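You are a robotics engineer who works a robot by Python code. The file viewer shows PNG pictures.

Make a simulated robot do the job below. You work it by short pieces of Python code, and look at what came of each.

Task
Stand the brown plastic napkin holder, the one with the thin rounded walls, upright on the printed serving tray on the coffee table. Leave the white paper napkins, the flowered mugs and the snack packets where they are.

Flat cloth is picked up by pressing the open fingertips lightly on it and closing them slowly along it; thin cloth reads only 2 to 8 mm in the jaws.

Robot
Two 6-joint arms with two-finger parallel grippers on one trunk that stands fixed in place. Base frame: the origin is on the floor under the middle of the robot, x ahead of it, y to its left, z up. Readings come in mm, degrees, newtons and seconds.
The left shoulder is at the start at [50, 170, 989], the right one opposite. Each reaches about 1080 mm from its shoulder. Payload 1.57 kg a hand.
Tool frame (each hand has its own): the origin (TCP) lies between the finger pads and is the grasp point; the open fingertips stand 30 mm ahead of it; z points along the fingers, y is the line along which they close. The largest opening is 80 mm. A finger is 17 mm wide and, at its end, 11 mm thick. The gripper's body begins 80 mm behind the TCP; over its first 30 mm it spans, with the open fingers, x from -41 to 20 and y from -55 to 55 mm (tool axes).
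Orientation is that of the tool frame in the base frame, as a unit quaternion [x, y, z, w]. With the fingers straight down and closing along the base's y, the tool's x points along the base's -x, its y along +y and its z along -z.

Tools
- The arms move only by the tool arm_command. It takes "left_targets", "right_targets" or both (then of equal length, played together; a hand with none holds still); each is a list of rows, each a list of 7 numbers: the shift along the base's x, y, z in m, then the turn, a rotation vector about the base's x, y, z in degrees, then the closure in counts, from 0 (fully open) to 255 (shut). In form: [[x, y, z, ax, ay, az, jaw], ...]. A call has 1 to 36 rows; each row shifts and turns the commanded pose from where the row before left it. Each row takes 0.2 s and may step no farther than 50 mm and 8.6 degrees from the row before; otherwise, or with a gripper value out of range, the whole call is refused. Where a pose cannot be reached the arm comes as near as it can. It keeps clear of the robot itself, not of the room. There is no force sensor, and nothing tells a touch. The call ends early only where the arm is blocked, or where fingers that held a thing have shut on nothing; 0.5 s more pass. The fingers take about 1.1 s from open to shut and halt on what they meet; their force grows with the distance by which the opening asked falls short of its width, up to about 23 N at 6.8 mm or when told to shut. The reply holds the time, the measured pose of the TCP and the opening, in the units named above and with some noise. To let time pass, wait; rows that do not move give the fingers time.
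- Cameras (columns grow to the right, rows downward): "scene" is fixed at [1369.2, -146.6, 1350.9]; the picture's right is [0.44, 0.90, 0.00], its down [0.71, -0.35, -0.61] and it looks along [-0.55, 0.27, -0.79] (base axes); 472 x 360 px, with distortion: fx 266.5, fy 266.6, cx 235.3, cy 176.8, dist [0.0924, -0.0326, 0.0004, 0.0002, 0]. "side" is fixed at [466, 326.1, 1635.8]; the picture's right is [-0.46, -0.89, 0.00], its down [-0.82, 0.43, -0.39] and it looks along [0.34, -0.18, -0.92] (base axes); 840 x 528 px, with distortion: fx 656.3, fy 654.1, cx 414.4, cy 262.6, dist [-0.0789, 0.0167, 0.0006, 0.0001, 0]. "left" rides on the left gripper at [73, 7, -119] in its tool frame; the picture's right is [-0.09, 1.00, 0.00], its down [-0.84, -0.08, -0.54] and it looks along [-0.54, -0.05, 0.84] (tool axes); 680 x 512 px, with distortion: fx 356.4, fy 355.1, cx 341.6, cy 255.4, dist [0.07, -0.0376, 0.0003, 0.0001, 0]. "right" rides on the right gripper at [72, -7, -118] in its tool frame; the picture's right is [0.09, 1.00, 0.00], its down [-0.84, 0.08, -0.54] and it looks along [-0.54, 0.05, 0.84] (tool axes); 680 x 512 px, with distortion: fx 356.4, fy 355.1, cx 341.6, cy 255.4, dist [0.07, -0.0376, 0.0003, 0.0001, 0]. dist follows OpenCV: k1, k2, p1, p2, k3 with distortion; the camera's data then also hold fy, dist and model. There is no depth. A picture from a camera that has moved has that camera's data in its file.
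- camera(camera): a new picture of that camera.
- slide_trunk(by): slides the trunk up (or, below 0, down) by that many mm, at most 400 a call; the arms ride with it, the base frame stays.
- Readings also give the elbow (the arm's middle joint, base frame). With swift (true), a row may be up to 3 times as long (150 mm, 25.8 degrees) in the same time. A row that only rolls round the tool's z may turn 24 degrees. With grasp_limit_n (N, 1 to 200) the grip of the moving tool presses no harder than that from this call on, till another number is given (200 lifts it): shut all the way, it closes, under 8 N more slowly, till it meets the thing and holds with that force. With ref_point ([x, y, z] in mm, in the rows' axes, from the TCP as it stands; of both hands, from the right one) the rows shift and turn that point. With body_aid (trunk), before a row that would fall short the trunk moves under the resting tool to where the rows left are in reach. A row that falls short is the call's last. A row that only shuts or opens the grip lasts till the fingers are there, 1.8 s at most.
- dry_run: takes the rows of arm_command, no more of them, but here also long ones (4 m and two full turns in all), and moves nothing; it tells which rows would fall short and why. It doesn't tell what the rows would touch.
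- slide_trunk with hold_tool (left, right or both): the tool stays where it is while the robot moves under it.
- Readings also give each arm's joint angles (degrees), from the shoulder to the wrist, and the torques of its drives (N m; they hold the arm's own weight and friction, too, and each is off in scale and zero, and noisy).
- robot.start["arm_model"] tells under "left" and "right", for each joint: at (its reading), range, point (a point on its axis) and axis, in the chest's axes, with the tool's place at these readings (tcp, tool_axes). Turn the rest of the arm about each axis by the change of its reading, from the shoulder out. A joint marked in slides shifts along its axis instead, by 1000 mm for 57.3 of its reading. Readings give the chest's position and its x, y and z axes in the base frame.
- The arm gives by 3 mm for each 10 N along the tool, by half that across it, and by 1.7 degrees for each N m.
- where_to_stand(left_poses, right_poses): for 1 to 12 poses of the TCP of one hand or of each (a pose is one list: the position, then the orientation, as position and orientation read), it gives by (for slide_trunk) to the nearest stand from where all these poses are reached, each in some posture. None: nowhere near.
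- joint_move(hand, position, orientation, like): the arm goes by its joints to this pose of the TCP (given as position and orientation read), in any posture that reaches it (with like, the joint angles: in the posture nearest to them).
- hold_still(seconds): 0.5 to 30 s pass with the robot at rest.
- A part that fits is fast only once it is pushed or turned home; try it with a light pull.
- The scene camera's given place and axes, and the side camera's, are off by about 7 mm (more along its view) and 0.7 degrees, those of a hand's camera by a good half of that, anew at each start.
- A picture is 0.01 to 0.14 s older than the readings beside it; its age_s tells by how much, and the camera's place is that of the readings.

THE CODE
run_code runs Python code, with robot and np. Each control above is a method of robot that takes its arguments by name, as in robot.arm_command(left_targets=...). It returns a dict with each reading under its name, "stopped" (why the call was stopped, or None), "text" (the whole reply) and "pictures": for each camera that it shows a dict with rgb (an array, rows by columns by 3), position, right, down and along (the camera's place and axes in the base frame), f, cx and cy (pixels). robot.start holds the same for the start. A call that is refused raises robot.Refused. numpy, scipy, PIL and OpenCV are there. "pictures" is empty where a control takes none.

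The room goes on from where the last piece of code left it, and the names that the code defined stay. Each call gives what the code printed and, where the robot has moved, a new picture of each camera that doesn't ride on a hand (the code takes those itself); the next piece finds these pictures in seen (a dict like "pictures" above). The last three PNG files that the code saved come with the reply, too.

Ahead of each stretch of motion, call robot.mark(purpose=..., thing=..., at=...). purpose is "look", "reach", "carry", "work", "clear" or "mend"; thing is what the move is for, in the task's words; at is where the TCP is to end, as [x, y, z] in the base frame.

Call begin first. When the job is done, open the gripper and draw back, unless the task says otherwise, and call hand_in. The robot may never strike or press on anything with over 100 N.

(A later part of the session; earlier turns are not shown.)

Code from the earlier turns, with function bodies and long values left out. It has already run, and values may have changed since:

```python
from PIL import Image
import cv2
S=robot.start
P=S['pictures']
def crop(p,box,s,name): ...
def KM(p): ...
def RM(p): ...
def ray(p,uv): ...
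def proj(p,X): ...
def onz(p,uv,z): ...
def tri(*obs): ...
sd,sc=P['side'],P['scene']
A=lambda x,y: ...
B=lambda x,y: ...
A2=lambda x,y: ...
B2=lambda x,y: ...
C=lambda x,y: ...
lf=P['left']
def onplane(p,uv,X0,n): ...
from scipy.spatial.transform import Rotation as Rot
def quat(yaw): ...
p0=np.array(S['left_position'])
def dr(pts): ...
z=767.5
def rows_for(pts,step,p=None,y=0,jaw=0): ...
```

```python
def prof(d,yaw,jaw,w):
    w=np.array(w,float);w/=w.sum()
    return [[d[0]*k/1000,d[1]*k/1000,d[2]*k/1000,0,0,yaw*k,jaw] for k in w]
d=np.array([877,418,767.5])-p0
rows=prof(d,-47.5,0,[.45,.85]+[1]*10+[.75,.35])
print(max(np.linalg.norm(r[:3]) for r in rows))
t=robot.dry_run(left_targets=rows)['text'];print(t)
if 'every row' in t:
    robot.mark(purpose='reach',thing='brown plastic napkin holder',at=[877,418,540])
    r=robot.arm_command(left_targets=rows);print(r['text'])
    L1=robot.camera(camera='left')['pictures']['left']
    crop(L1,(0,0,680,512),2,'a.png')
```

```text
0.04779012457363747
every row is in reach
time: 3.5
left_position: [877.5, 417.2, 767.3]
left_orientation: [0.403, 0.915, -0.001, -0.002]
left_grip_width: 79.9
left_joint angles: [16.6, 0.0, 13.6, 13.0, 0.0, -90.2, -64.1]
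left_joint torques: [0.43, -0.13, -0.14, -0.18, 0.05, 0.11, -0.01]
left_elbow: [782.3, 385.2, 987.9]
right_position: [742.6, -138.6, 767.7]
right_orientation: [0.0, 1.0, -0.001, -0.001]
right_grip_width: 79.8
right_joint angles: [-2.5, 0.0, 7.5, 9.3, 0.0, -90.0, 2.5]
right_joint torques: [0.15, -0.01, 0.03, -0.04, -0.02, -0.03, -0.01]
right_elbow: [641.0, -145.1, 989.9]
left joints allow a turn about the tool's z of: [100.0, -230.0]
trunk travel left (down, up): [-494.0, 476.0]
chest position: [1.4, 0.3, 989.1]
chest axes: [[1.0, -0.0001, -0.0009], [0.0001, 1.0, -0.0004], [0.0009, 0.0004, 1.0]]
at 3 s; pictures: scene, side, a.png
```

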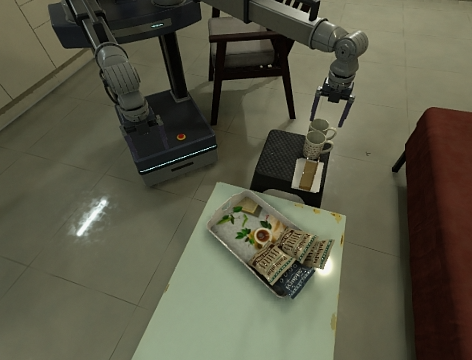

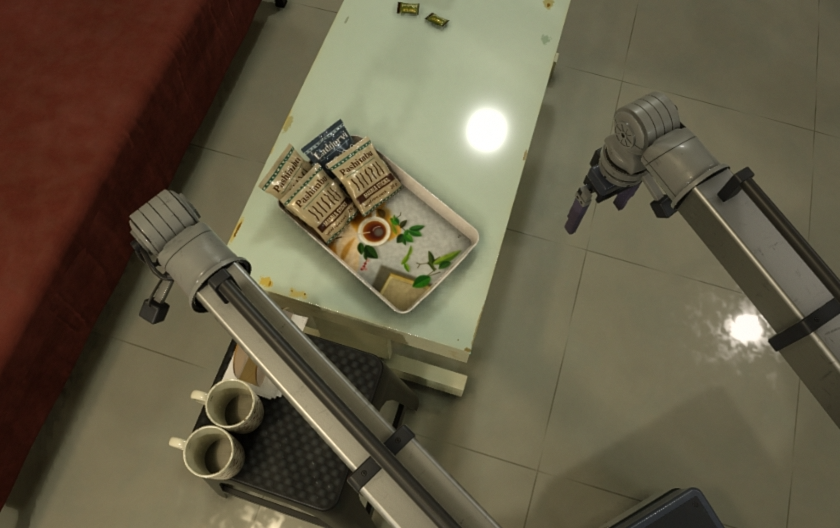

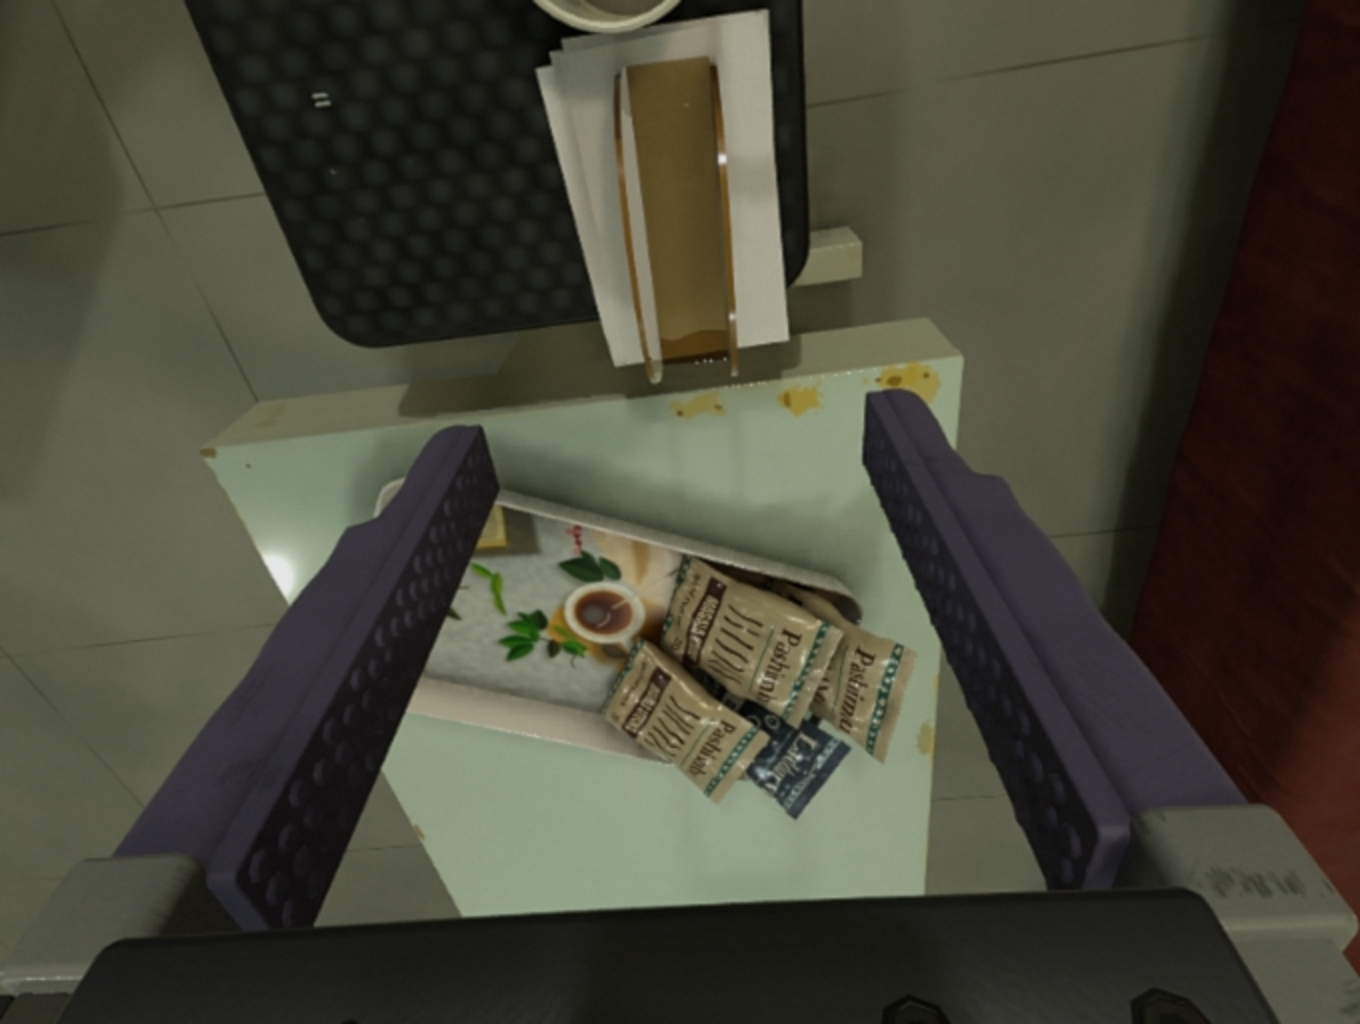

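```python
D=lambda x,y:((x+.5)/2-.5,(y+.5)/2-.5)
tcp=np.array(r['left_position']);Rt=Rot.from_quat(r['left_orientation']).as_matrix()
tool=lambda X:((np.array(X)-tcp)@Rt).round(1)
for n,a in [('nr',(626,67)),('nl',(711,57)),('fr',(661,364)),('fl',(730,358))]:
    X=onz(L1,D(*a),476);print(n,X.round(1),tool(X))
for n,a in [('r top',(629,240)),('l top',(729,232))]:
    X=onz(L1,D(*a),562);print(n,X.round(1),tool(X))
print('tips pred',(proj(L1,[tcp+Rt@np.array(v) for v in ([8.5,-40,30],[-8.5,-40,30],[8.5,40,30],[-8.5,40,30])])*2+.5).round())
print('hb nr',tri((L1,D(626,67)),(sd,A(498,583)),(sc,B(365,512))),tri((L1,D(626,67)),(sd,A(498,583))))
print('nap',tri((L1,D(617,366)),(sd,A(740,238))),tri((L1,D(617,366)),(lf,C(182,485))))
print('nap2',tri((L1,D(537,69)),(sd,A(606,632))),tri((L1,D(537,69)),(lf,C(378,292))))
print('mark',tri((L1,D(321,99)),(sd,A(889,730))),tri((L1,D(321,99)),(lf,C(110,157))))
rt=P['right']
print('cup',tri((L1,D(603,611)),(sd,A2(537,525)),(sc,B2(407,365))),tri((L1,D(603,611)),(sc,B2(407,365))))
print('berries',tri((L1,D(577,537)),(sd,A2(497,662)),(sc,B2(433,252)),(rt,(523,263))),tri((L1,D(577,537)),(rt,(523,263))))
print('book',tri((L1,D(506,546)),(sd,A2(604,697)),(sc,B2(352,232)),(rt,(503,240))),tri((L1,D(506,546)),(rt,(503,240))))
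crop(L1,(250,0,420,210),6,'a.png')
crop(rt,(370,170,580,380),5,'b.png')
```

```text
nr [816.8 451.7 476. ] [ 65.6 -20.5 291.6]
nl [846.8 479.6 476. ] [ 65.9  20.4 291.4]
fr [918.1 341.8 476. ] [-83.8 -19.9 291.1]
fl [948.7 369.9 476. ] [-83.8  21.6 291. ]
r top [856.8 406.6 562. ] [  5.6 -21.7 205.4]
l top [889.  435.2 562. ] [  5.   21.3 205.2]
tips pred [[496. 409.]
 [513. 474.]
 [855. 379.]
 [852. 447.]]
hb nr (array([815. , 456.1, 484.7]), [4.5, 4.5, 4.2]) (array([815.2, 454.6, 473.7]), [3.4, 3.4])
nap (array([895.6, 325.3, 472.6]), [3.2, 3.2]) (array([900.8, 319.3, 457.8]), [1.2, 1.2])
nap2 (array([781.4, 427.4, 472.5]), [3.2, 3.2]) (array([781.9, 423.6, 464.6]), [0.0, 0.0])
mark (array([703.8, 352.1, 473.4]), [3.8, 3.8]) (array([702.8, 345.9, 463.9]), [0.1, 0.1])
cup (array([1014.9,  132.5,  436.6]), [3.7, 3.1, 5.0]) (array([1016.6,  132.5,  438.9]), [3.9, 3.9])
berries (array([957.8, 177.5, 426.1]), [6.0, 4.7, 15.0, 16.4]) (array([961.2, 164.7, 415.8]), [1.9, 1.9])
book (array([919.3, 136.5, 423.7]), [7.1, 6.9, 16.2, 18.1]) (array([922.4, 121. , 414.6]), [0.4, 0.4])
at 3 s; pictures: a.png, b.png
```

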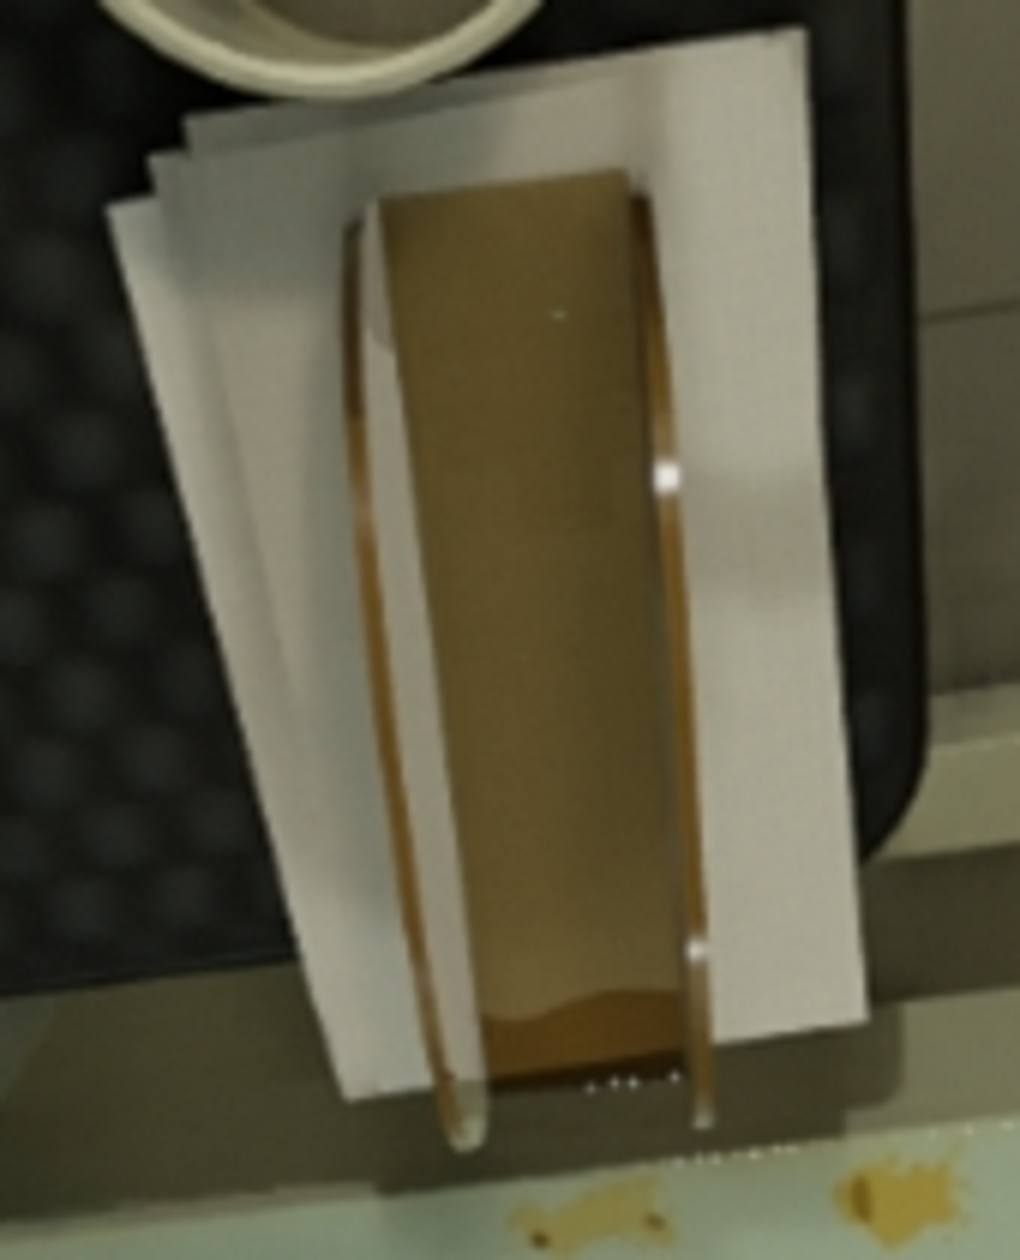

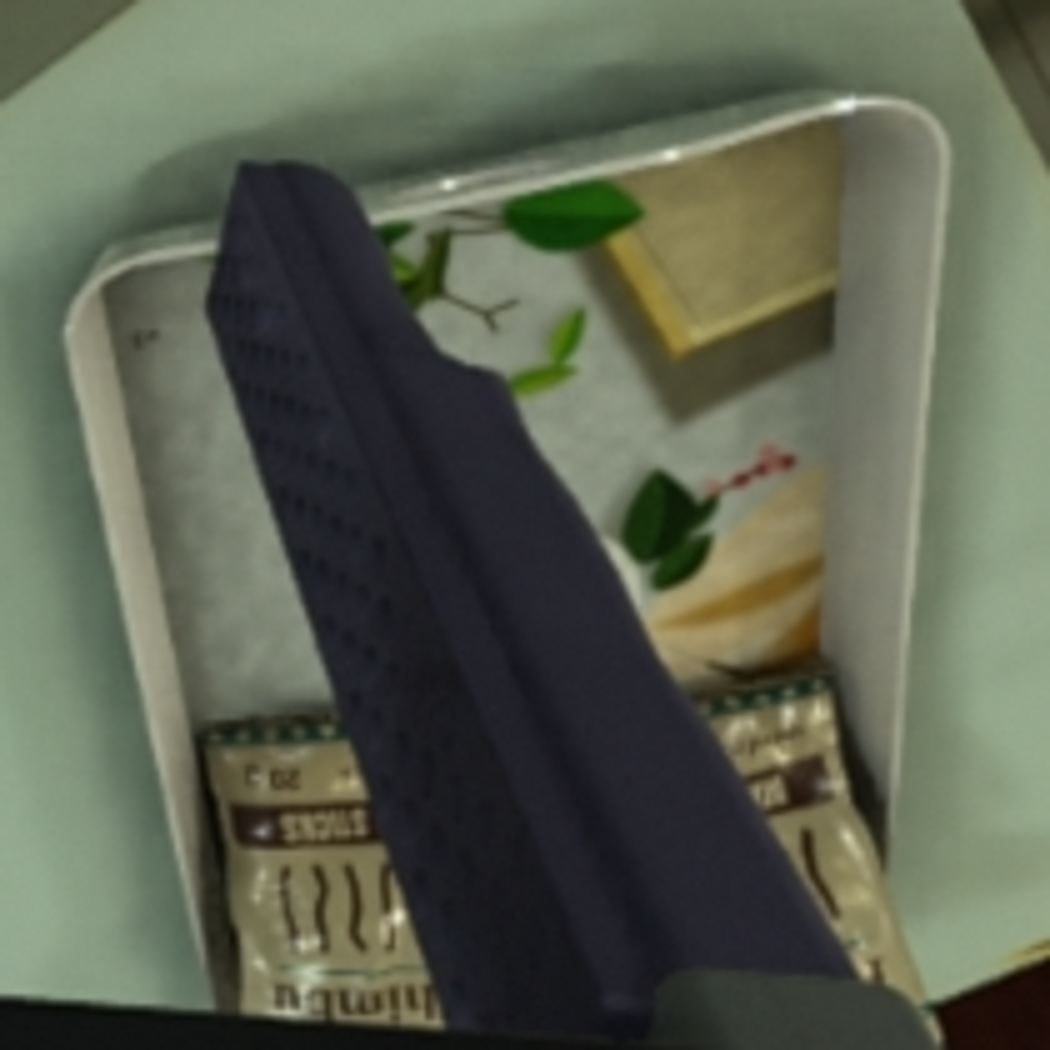

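```python
robot.mark(purpose='reach',thing='brown plastic napkin holder',at=[877,417,533])
r=robot.slide_trunk(by=-234);print(r['text'])
L2=robot.camera(camera='left')['pictures']['left']
R2=robot.camera(camera='right')['pictures']['right']
sc2=robot.camera(camera='scene')['pictures']['scene']
crop(L2,(0,0,680,512),2,'a.png');crop(R2,(0,0,680,512),2,'b.png');crop(sc2,(270,110,360,215),8,'c.png')
```

```text
time: 6.7
left_position: [878.3, 417.9, 532.9]
left_orientation: [0.401, 0.916, -0.001, -0.001]
left_grip_width: 79.9
left_joint angles: [16.7, 0.0, 13.6, 13.0, 0.0, -90.1, -64.1]
left_joint torques: [-0.11, -0.13, -0.06, -0.18, -0.03, 0.02, -0.02]
left_elbow: [780.7, 388.8, 755.6]
right_position: [742.7, -139.3, 533.7]
right_orientation: [0.0, 1.0, -0.001, -0.001]
right_grip_width: 79.8
right_joint angles: [-2.5, 0.0, 7.5, 9.3, 0.0, -90.0, 2.5]
right_joint torques: [-0.19, 0.01, 0.32, 0.2, -0.01, -0.04, 0.02]
right_elbow: [641.0, -145.7, 754.3]
trunk travel left (down, up): [-260.0, 710.0]
chest position: [0.6, 1.3, 754.3]
chest axes: [[1.0, 0.0, -0.001], [0.0, 1.0, -0.0004], [0.001, 0.0004, 1.0]]
at 7 s; pictures: scene, side, a.png, b.png, c.png
```

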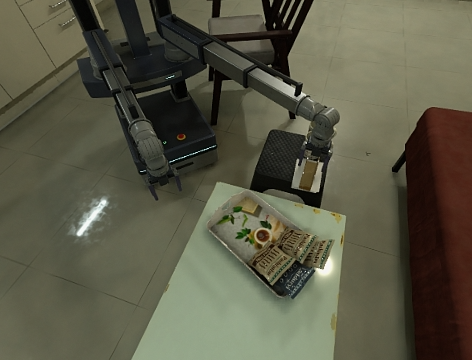

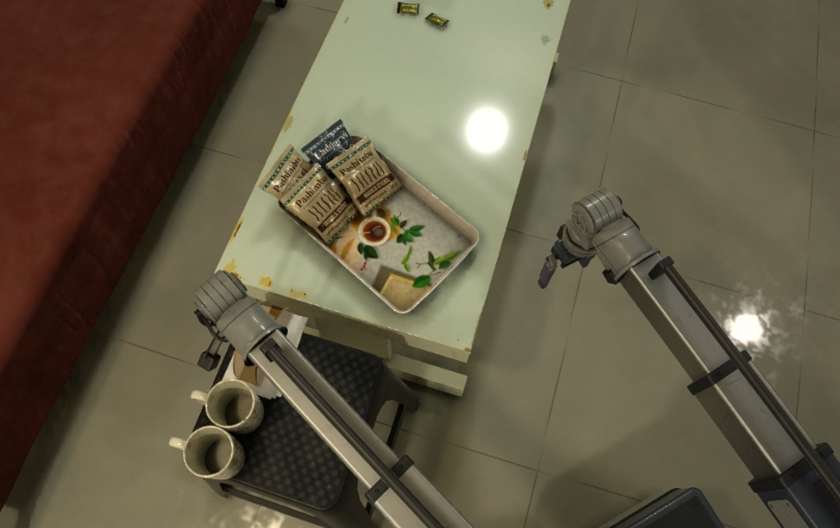

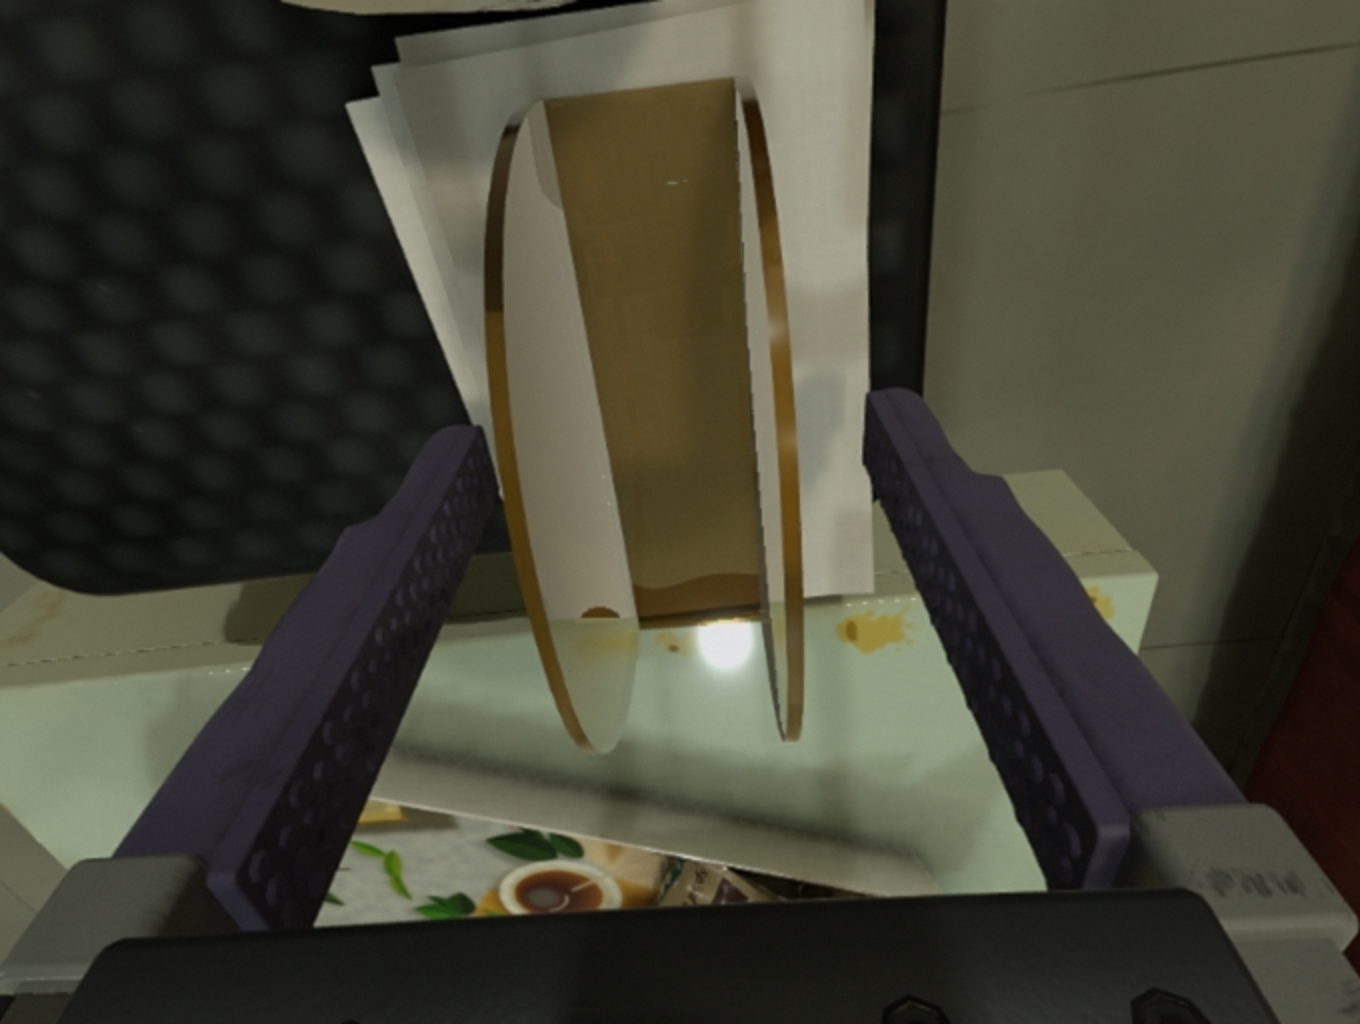

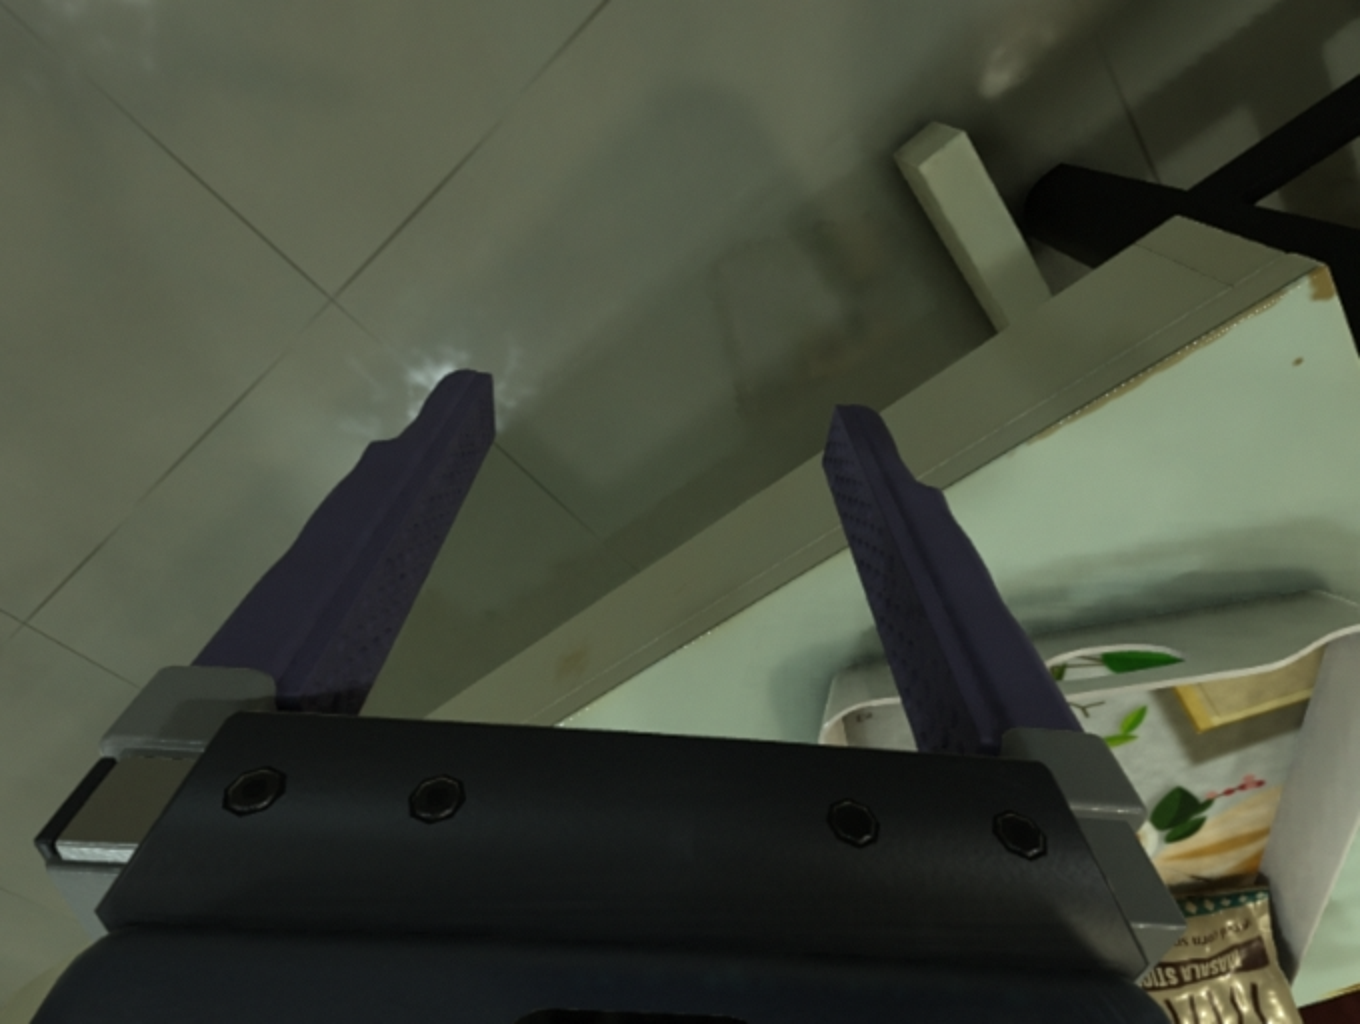

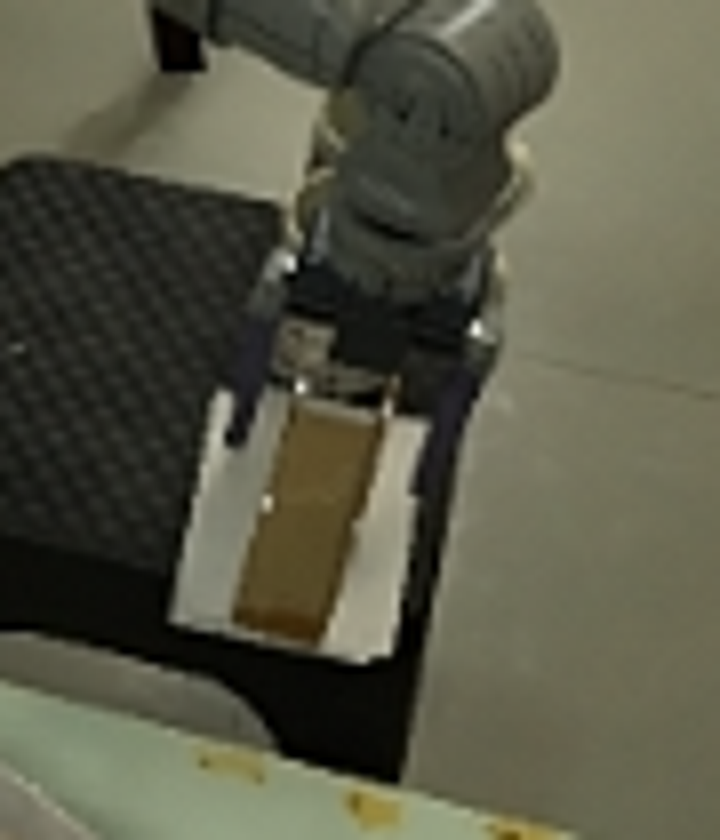

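```python
from scipy.optimize import least_squares
E=lambda x,y:(250+(x+.5)/6-.5,(y+.5)/6-.5)
F=lambda x,y:(370+(x+.5)/5-.5,170+(y+.5)/5-.5)
views={'sd':(sd,'sd'),'sc':(sc,'sc'),'L0':(lf,'L'),'L1':(L1,'L'),'L2':(L2,'L'),'R1':(rt,'R'),'R2':(R2,'R')}
pts={
'nap_a':{'L1':E(106,208),'L2':D(346,104),'sd':A(606,632),'L0':C(378,292)},
'nap_b':{'L1':E(148,157),'L2':D(372,67)},
'nap_c':{'L1':E(185,120),'L2':D(396,38)},
'nap_far':{'L1':E(345,1102),'sd':A(740,238),'sc':B(212,777),'L0':C(182,485)},
'nap_farl':{'L1':E(868,1021),'L2':D(873,592),'sd':A(466,165)},
'hb_nr':{'L1':E(379,199),'L2':D(543,100)},
'hb_nl':{'L1':E(626,169),'L2':D(734,78)},
'hb_fr':{'L1':E(488,1092),'L2':D(639,629)},
'cup':{'L1':D(603,611),'L2':D(559,891),'sd':A2(537,525),'sc':B2(407,365)},
'book':{'L1':D(506,546),'L2':D(404,819),'sd':A2(604,697),'sc':B2(352,232),'R1':F(675,358),'R2':D(1202,732)},
'berries':{'L1':D(577,537),'sd':A2(497,662),'sc':B2(433,252),'R1':F(762,468),'R2':D(1243,786)},
'spot':{'L1':D(248,465),'R2':D(1298,361),'R1':(513.5,111)},
'stain':{'L1':D(790,401),'L2':D(853,631),'sd':A(548,68)},
'tcorner':{'L1':D(962,355),'L2':D(1157,573),'sd':A(270,20),'sc':B2(905,243),'R1':(647,333)},
'mug2':{'sd':A(242,908),'sc':B(497,150),'L0':C(722,433)},
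'mug1':{'sd':A(350,668),'sc':B(460,272),'L0':C(548,555)},
'speck':{'sd':A2(877,545),'R1':F(145,338),'R2':D(864,716),'sc':B2(132,344)},
}
cams=['sd','sc','L','R'];sig={'sd':(7,.7),'sc':(7,.7),'L':(4,.4),'R':(4,.4)}
def adj(p,e):
    R=RM(p);q=dict(p);q['position']=np.array(p['position'])+R.T@e[:3]
    R2_=Rot.from_rotvec(np.radians(e[3:])).as_matrix()@R
    q['right'],q['down'],q['along']=R2_;return q
def BA():
    names=list(pts)
    X0=np.array([tri(*[(views[v][0],uv) for v,uv in pts[n].items()])[0] for n in names])
    def res(x):
        e=x[:24].reshape(4,6);X=x[24:].reshape(-1,3);o=[]
        V={k:adj(p,e[cams.index(c)]) for k,(p,c) in views.items()}
        for i,n in enumerate(names):
            for v,uv in pts[n].items(): o+=list((proj(V[v],X[i])[0]-uv)/0.7)
        for i,c in enumerate(cams): o+=list(e[i,:3]/sig[c][0])+list(e[i,3:]/sig[c][1])
        return np.array(o)
    s=least_squares(res,np.r_[np.zeros(24),X0.ravel()],loss='soft_l1',diff_step=None,x_scale=1.0)
    e=s.x[:24].reshape(4,6);X=dict(zip(names,s.x[24:].reshape(-1,3)))
    print(e.round(2),np.sqrt(np.mean(s.fun**2)))
    for n in names: print(n,X[n].round(1))
    return dict(zip(cams,e)),X
ce,X=BA()
tcp=np.array(r['left_position']);Rt=Rot.from_quat(r['left_orientation']).as_matrix()
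for n in ('hb_nr','hb_nl','hb_fr'):print(n,tool(X[n]))
print('tips pred',(proj(adj(L2,ce['L']),[tcp+Rt@np.array(v) for v in ([8.5,-40,30],[-8.5,-40,30],[8.5,40,30],[-8.5,40,30])])*2+.5).round())
```

```text
[[  4.59  -0.61  -1.37  -0.24  -0.2    0.15]
 [ -3.12   1.79  -0.74   0.46   0.63  -0.61]
 [  1.58  -3.51   4.93   0.27   0.33   0.02]
 [  1.78   1.08 -11.63   0.23  -0.46   0.03]] 0.5263826965732341
nap_a [782.2 421.7 462.5]
nap_b [784.2 431.9 463.5]
nap_c [786.3 440.  464.5]
nap_far [899.2 316.7 457.3]
nap_farl [969.8 396.8 468.6]
hb_nr [817.3 450.8 475. ]
hb_nl [846.  477.4 474.5]
hb_fr [918.6 340.9 471.8]
cup [1017.8  119.2  424.5]
book [919.5 131.3 426.8]
berries [957.7 172.  426.3]
spot [738.   77.9 421.8]
stain [1014.5  355.2  420.9]
tcorner [1083.7  448.2  421.5]
mug2 [727.4 552.6 560.6]
mug1 [783.3 492.4 562. ]
speck [928.5 -29.5 424.4]
hb_nr [ 65.5 -22.3  58.1]
hb_nl [65.6 16.8 58.4]
hb_fr [-83.9 -22.5  61.1]
tips pred [[497. 419.]
 [514. 485.]
 [865. 387.]
 [861. 457.]]
at 7 s; pictures: none, as the robot has not moved
```

```python
robot.mark(purpose='reach',thing='brown plastic napkin holder',at=[878,418,533])
r=robot.arm_command(left_targets=[[0,0,0,0,0,0,255]],grasp_limit_n=8);print(r['text'])
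L3=robot.camera(camera='left')['pictures']['left']
crop(L3,(0,0,680,512),2,'a.png')
sdA,scA,R1A,R2A=adj(sd,ce['sd']),adj(sc,ce['sc']),adj(rt,ce['R']),adj(R2,ce['R'])
def ortho(p,z,x0=780,x1=1120,y0=-100,y1=280,s=3):
    xs=np.arange(x1,x0,-1/s);ys=np.arange(y1,y0,-1/s)
    YY,XX=np.meshgrid(ys,xs);G=np.c_[XX.ravel(),YY.ravel(),np.full(XX.size,z)]
    uv=proj(p,G).reshape(XX.shape+(2,)).astype(np.float32)
    im=cv2.remap(p['rgb'],uv[...,0],uv[...,1],cv2.INTER_CUBIC)
    return im,(lambda x,y:(int((y1-y)*s),int((x1-x)*s)))
def foot(im,f,c,yaw,col=(255,0,0)):
    u=np.array([np.cos(np.radians(yaw)),np.sin(np.radians(yaw))]);n=np.array([-u[1],u[0]])
    cs=[np.array(c)+a*u+b*n for a,b in((-66,-22),(84,-22),(84,22),(-66,22))]
    cv2.polylines(im,[np.array([f(*q) for q in cs])],True,col,1)
    for sg in(-1,1):
        cs=[np.array(c)+a*u+sg*b*n for a,b in((-9,40),(9,40),(9,53),(-9,53))]
        cv2.polylines(im,[np.array([f(*q) for q in cs])],True,(0,0,255),1)
im,f=ortho(sdA,426);foot(im,f,(916,87),-71);Image.fromarray(im).save('b.png')
im,f=ortho(scA,426);foot(im,f,(916,87),-71);Image.fromarray(im).save('c.png')
```

```text
time: 9.8
left_position: [878.1, 417.6, 532.9]
left_orientation: [0.401, 0.916, -0.001, -0.001]
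left_grip_width: 45.9
left_joint angles: [16.7, 0.0, 13.6, 13.0, 0.0, -90.2, -64.0]
left_joint torques: [-0.5, -0.13, -0.32, -0.34, 0.02, 0.05, 0.0]
left_elbow: [780.7, 388.8, 755.6]
right_position: [742.9, -139.1, 533.7]
right_orientation: [0.0, 1.0, -0.001, -0.001]
right_grip_width: 79.8
right_joint angles: [-2.6, 0.0, 7.5, 9.3, 0.0, -90.0, 2.5]
right_joint torques: [0.14, 0.0, 0.02, 0.24, -0.02, -0.03, -0.01]
right_elbow: [641.0, -145.7, 754.3]
left joints allow a turn about the tool's z of: [100.0, -230.0]
trunk travel left (down, up): [-260.0, 710.0]
chest position: [0.6, 1.3, 754.3]
chest axes: [[1.0, 0.0, -0.001], [0.0, 1.0, -0.0004], [0.001, 0.0004, 1.0]]
at 10 s; pictures: scene, side, a.png, b.png, c.png
```

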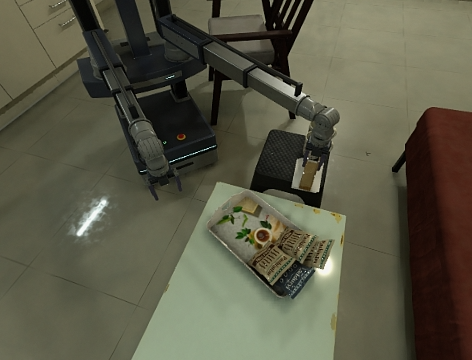

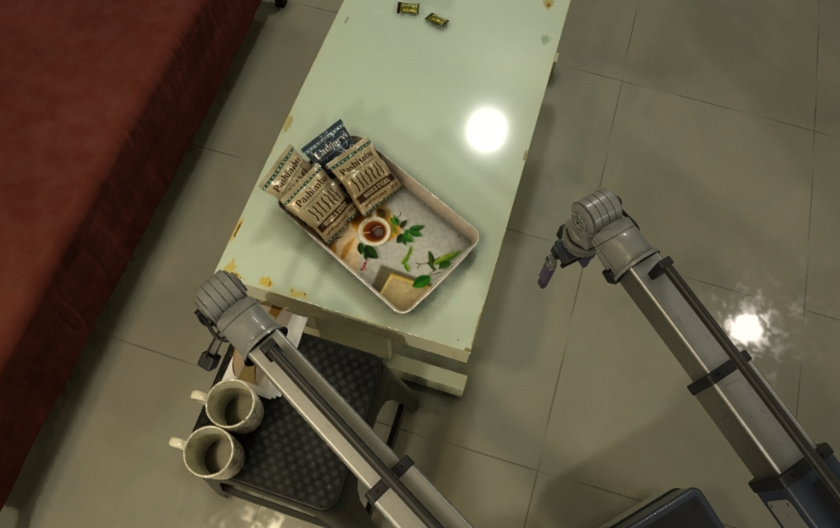

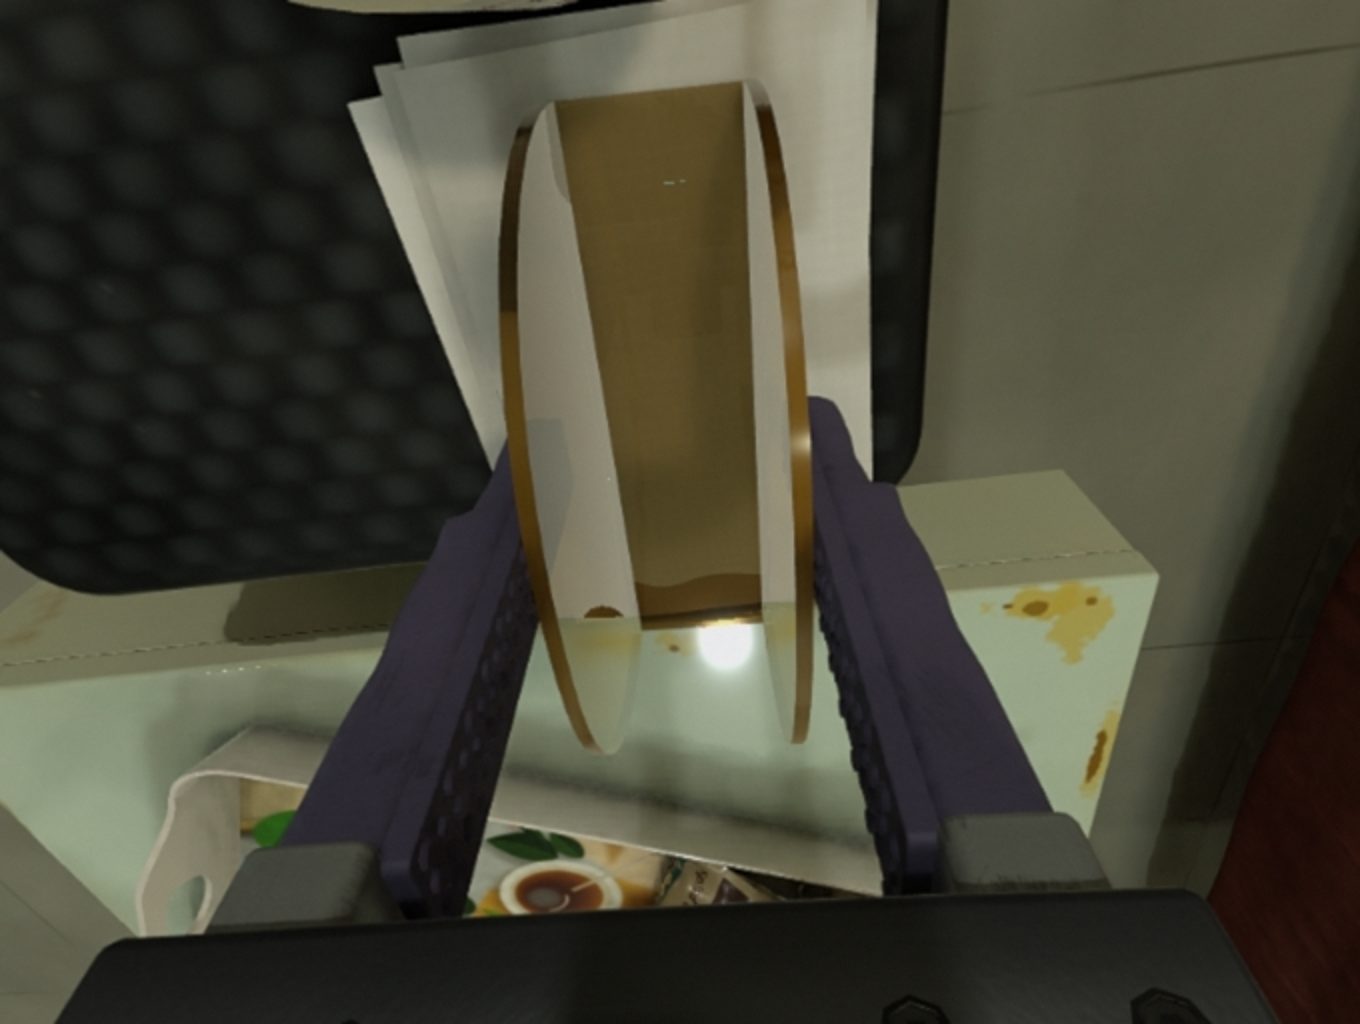

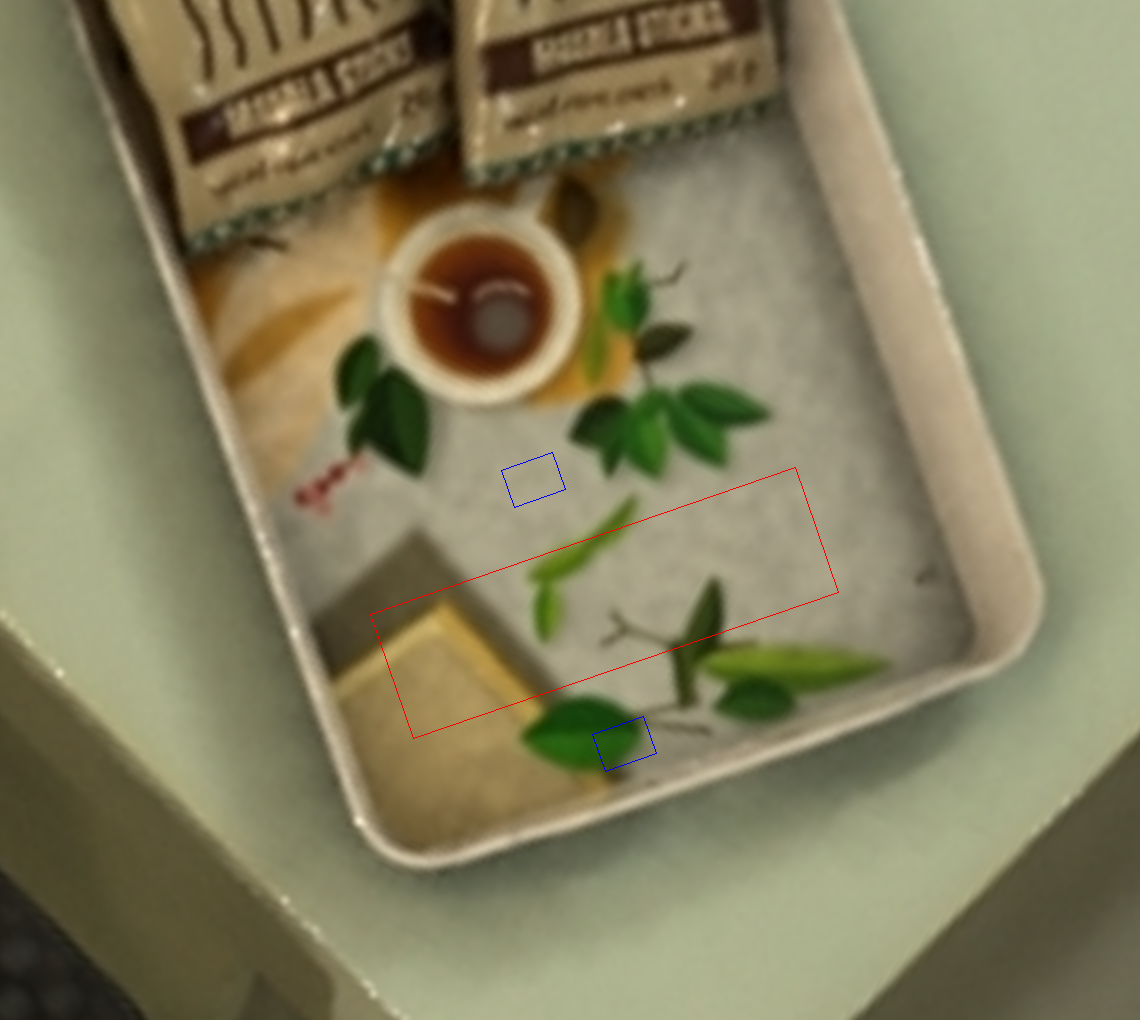

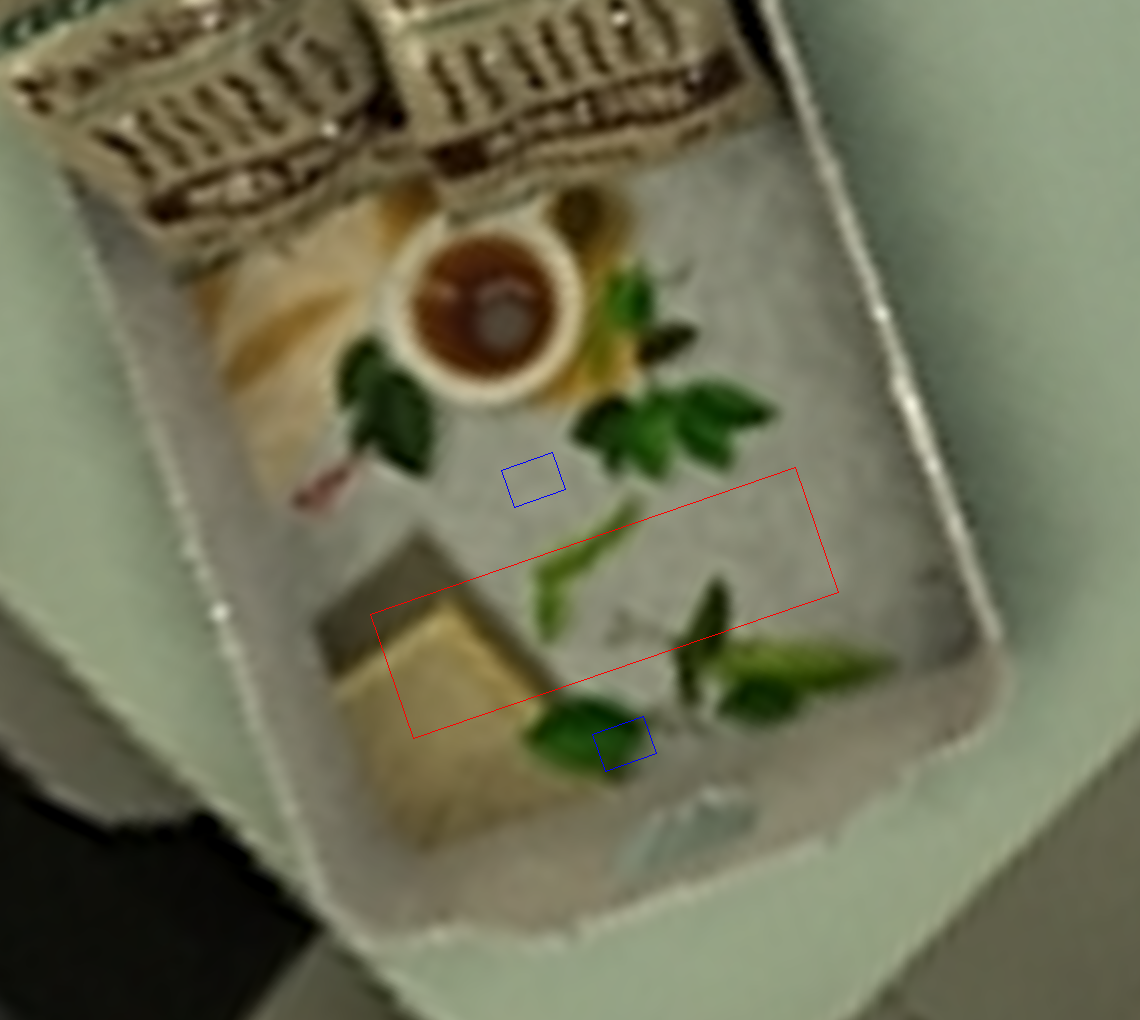

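```python
robot.mark(purpose='carry',thing='brown plastic napkin holder',at=[916,83,488])
r=robot.slide_trunk(by=55);print(r['left_position'],r['left_grip_width'],r['stopped'])
L4=robot.camera(camera='left')['pictures']['left'];crop(L4,(0,0,680,512),1,'b.png')
d=np.array([916-878.2,83-417.7,0])
rows=prof(d,-23.7,255,[.3,.65,.9,1,1,1,1,1,.9,.65,.3])
t=robot.dry_run(left_targets=rows)['text'];print(t)
if 'every row' in t and r['left_grip_width']>40:
    r=robot.arm_command(left_targets=rows);print(r['text'])
    L5=robot.camera(camera='left')['pictures']['left'];crop(L5,(0,0,680,512),2,'a.png')
    R5=robot.camera(camera='right')['pictures']['right'];crop(R5,(0,0,680,512),2,'c.png')
```

```text
[878.4, 417.9, 587.4] 45.9 None
every row is in reach
time: 12.2
left_position: [885.3, 359.9, 589.2]
left_orientation: [0.437, 0.899, -0.002, 0.0]
left_grip_width: 45.9
left_joint angles: [12.8, 0.0, 13.4, 12.8, 0.1, -90.2, -64.6]
left_joint torques: [0.12, -0.13, 0.27, 0.23, 0.08, -0.03, -0.06]
left_elbow: [787.4, 338.6, 808.7]
left hand out of reach, approached as far as the arm can: row 3 (row 3: joint 2 at its end (1 is at the shoulder); short by 12.0 mm and 1.0 degrees)
right_position: [742.3, -138.3, 588.8]
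right_orientation: [0.0, 1.0, -0.001, -0.001]
right_grip_width: 79.8
right_joint angles: [-2.5, 0.0, 7.5, 9.3, 0.0, -90.0, 2.5]
right_joint torques: [0.64, 0.0, -0.21, -0.32, -0.02, -0.02, -0.01]
right_elbow: [641.2, -143.2, 811.2]
left joints allow a turn about the tool's z of: [100.0, -230.0]
trunk travel left (down, up): [-315.0, 655.0]
chest position: [0.6, 0.4, 808.7]
chest axes: [[1.0, 0.0002, -0.001], [-0.0002, 1.0, -0.0004], [0.001, 0.0004, 1.0]]
at 12 s; pictures: scene, side, b.png, a.png, c.png
```

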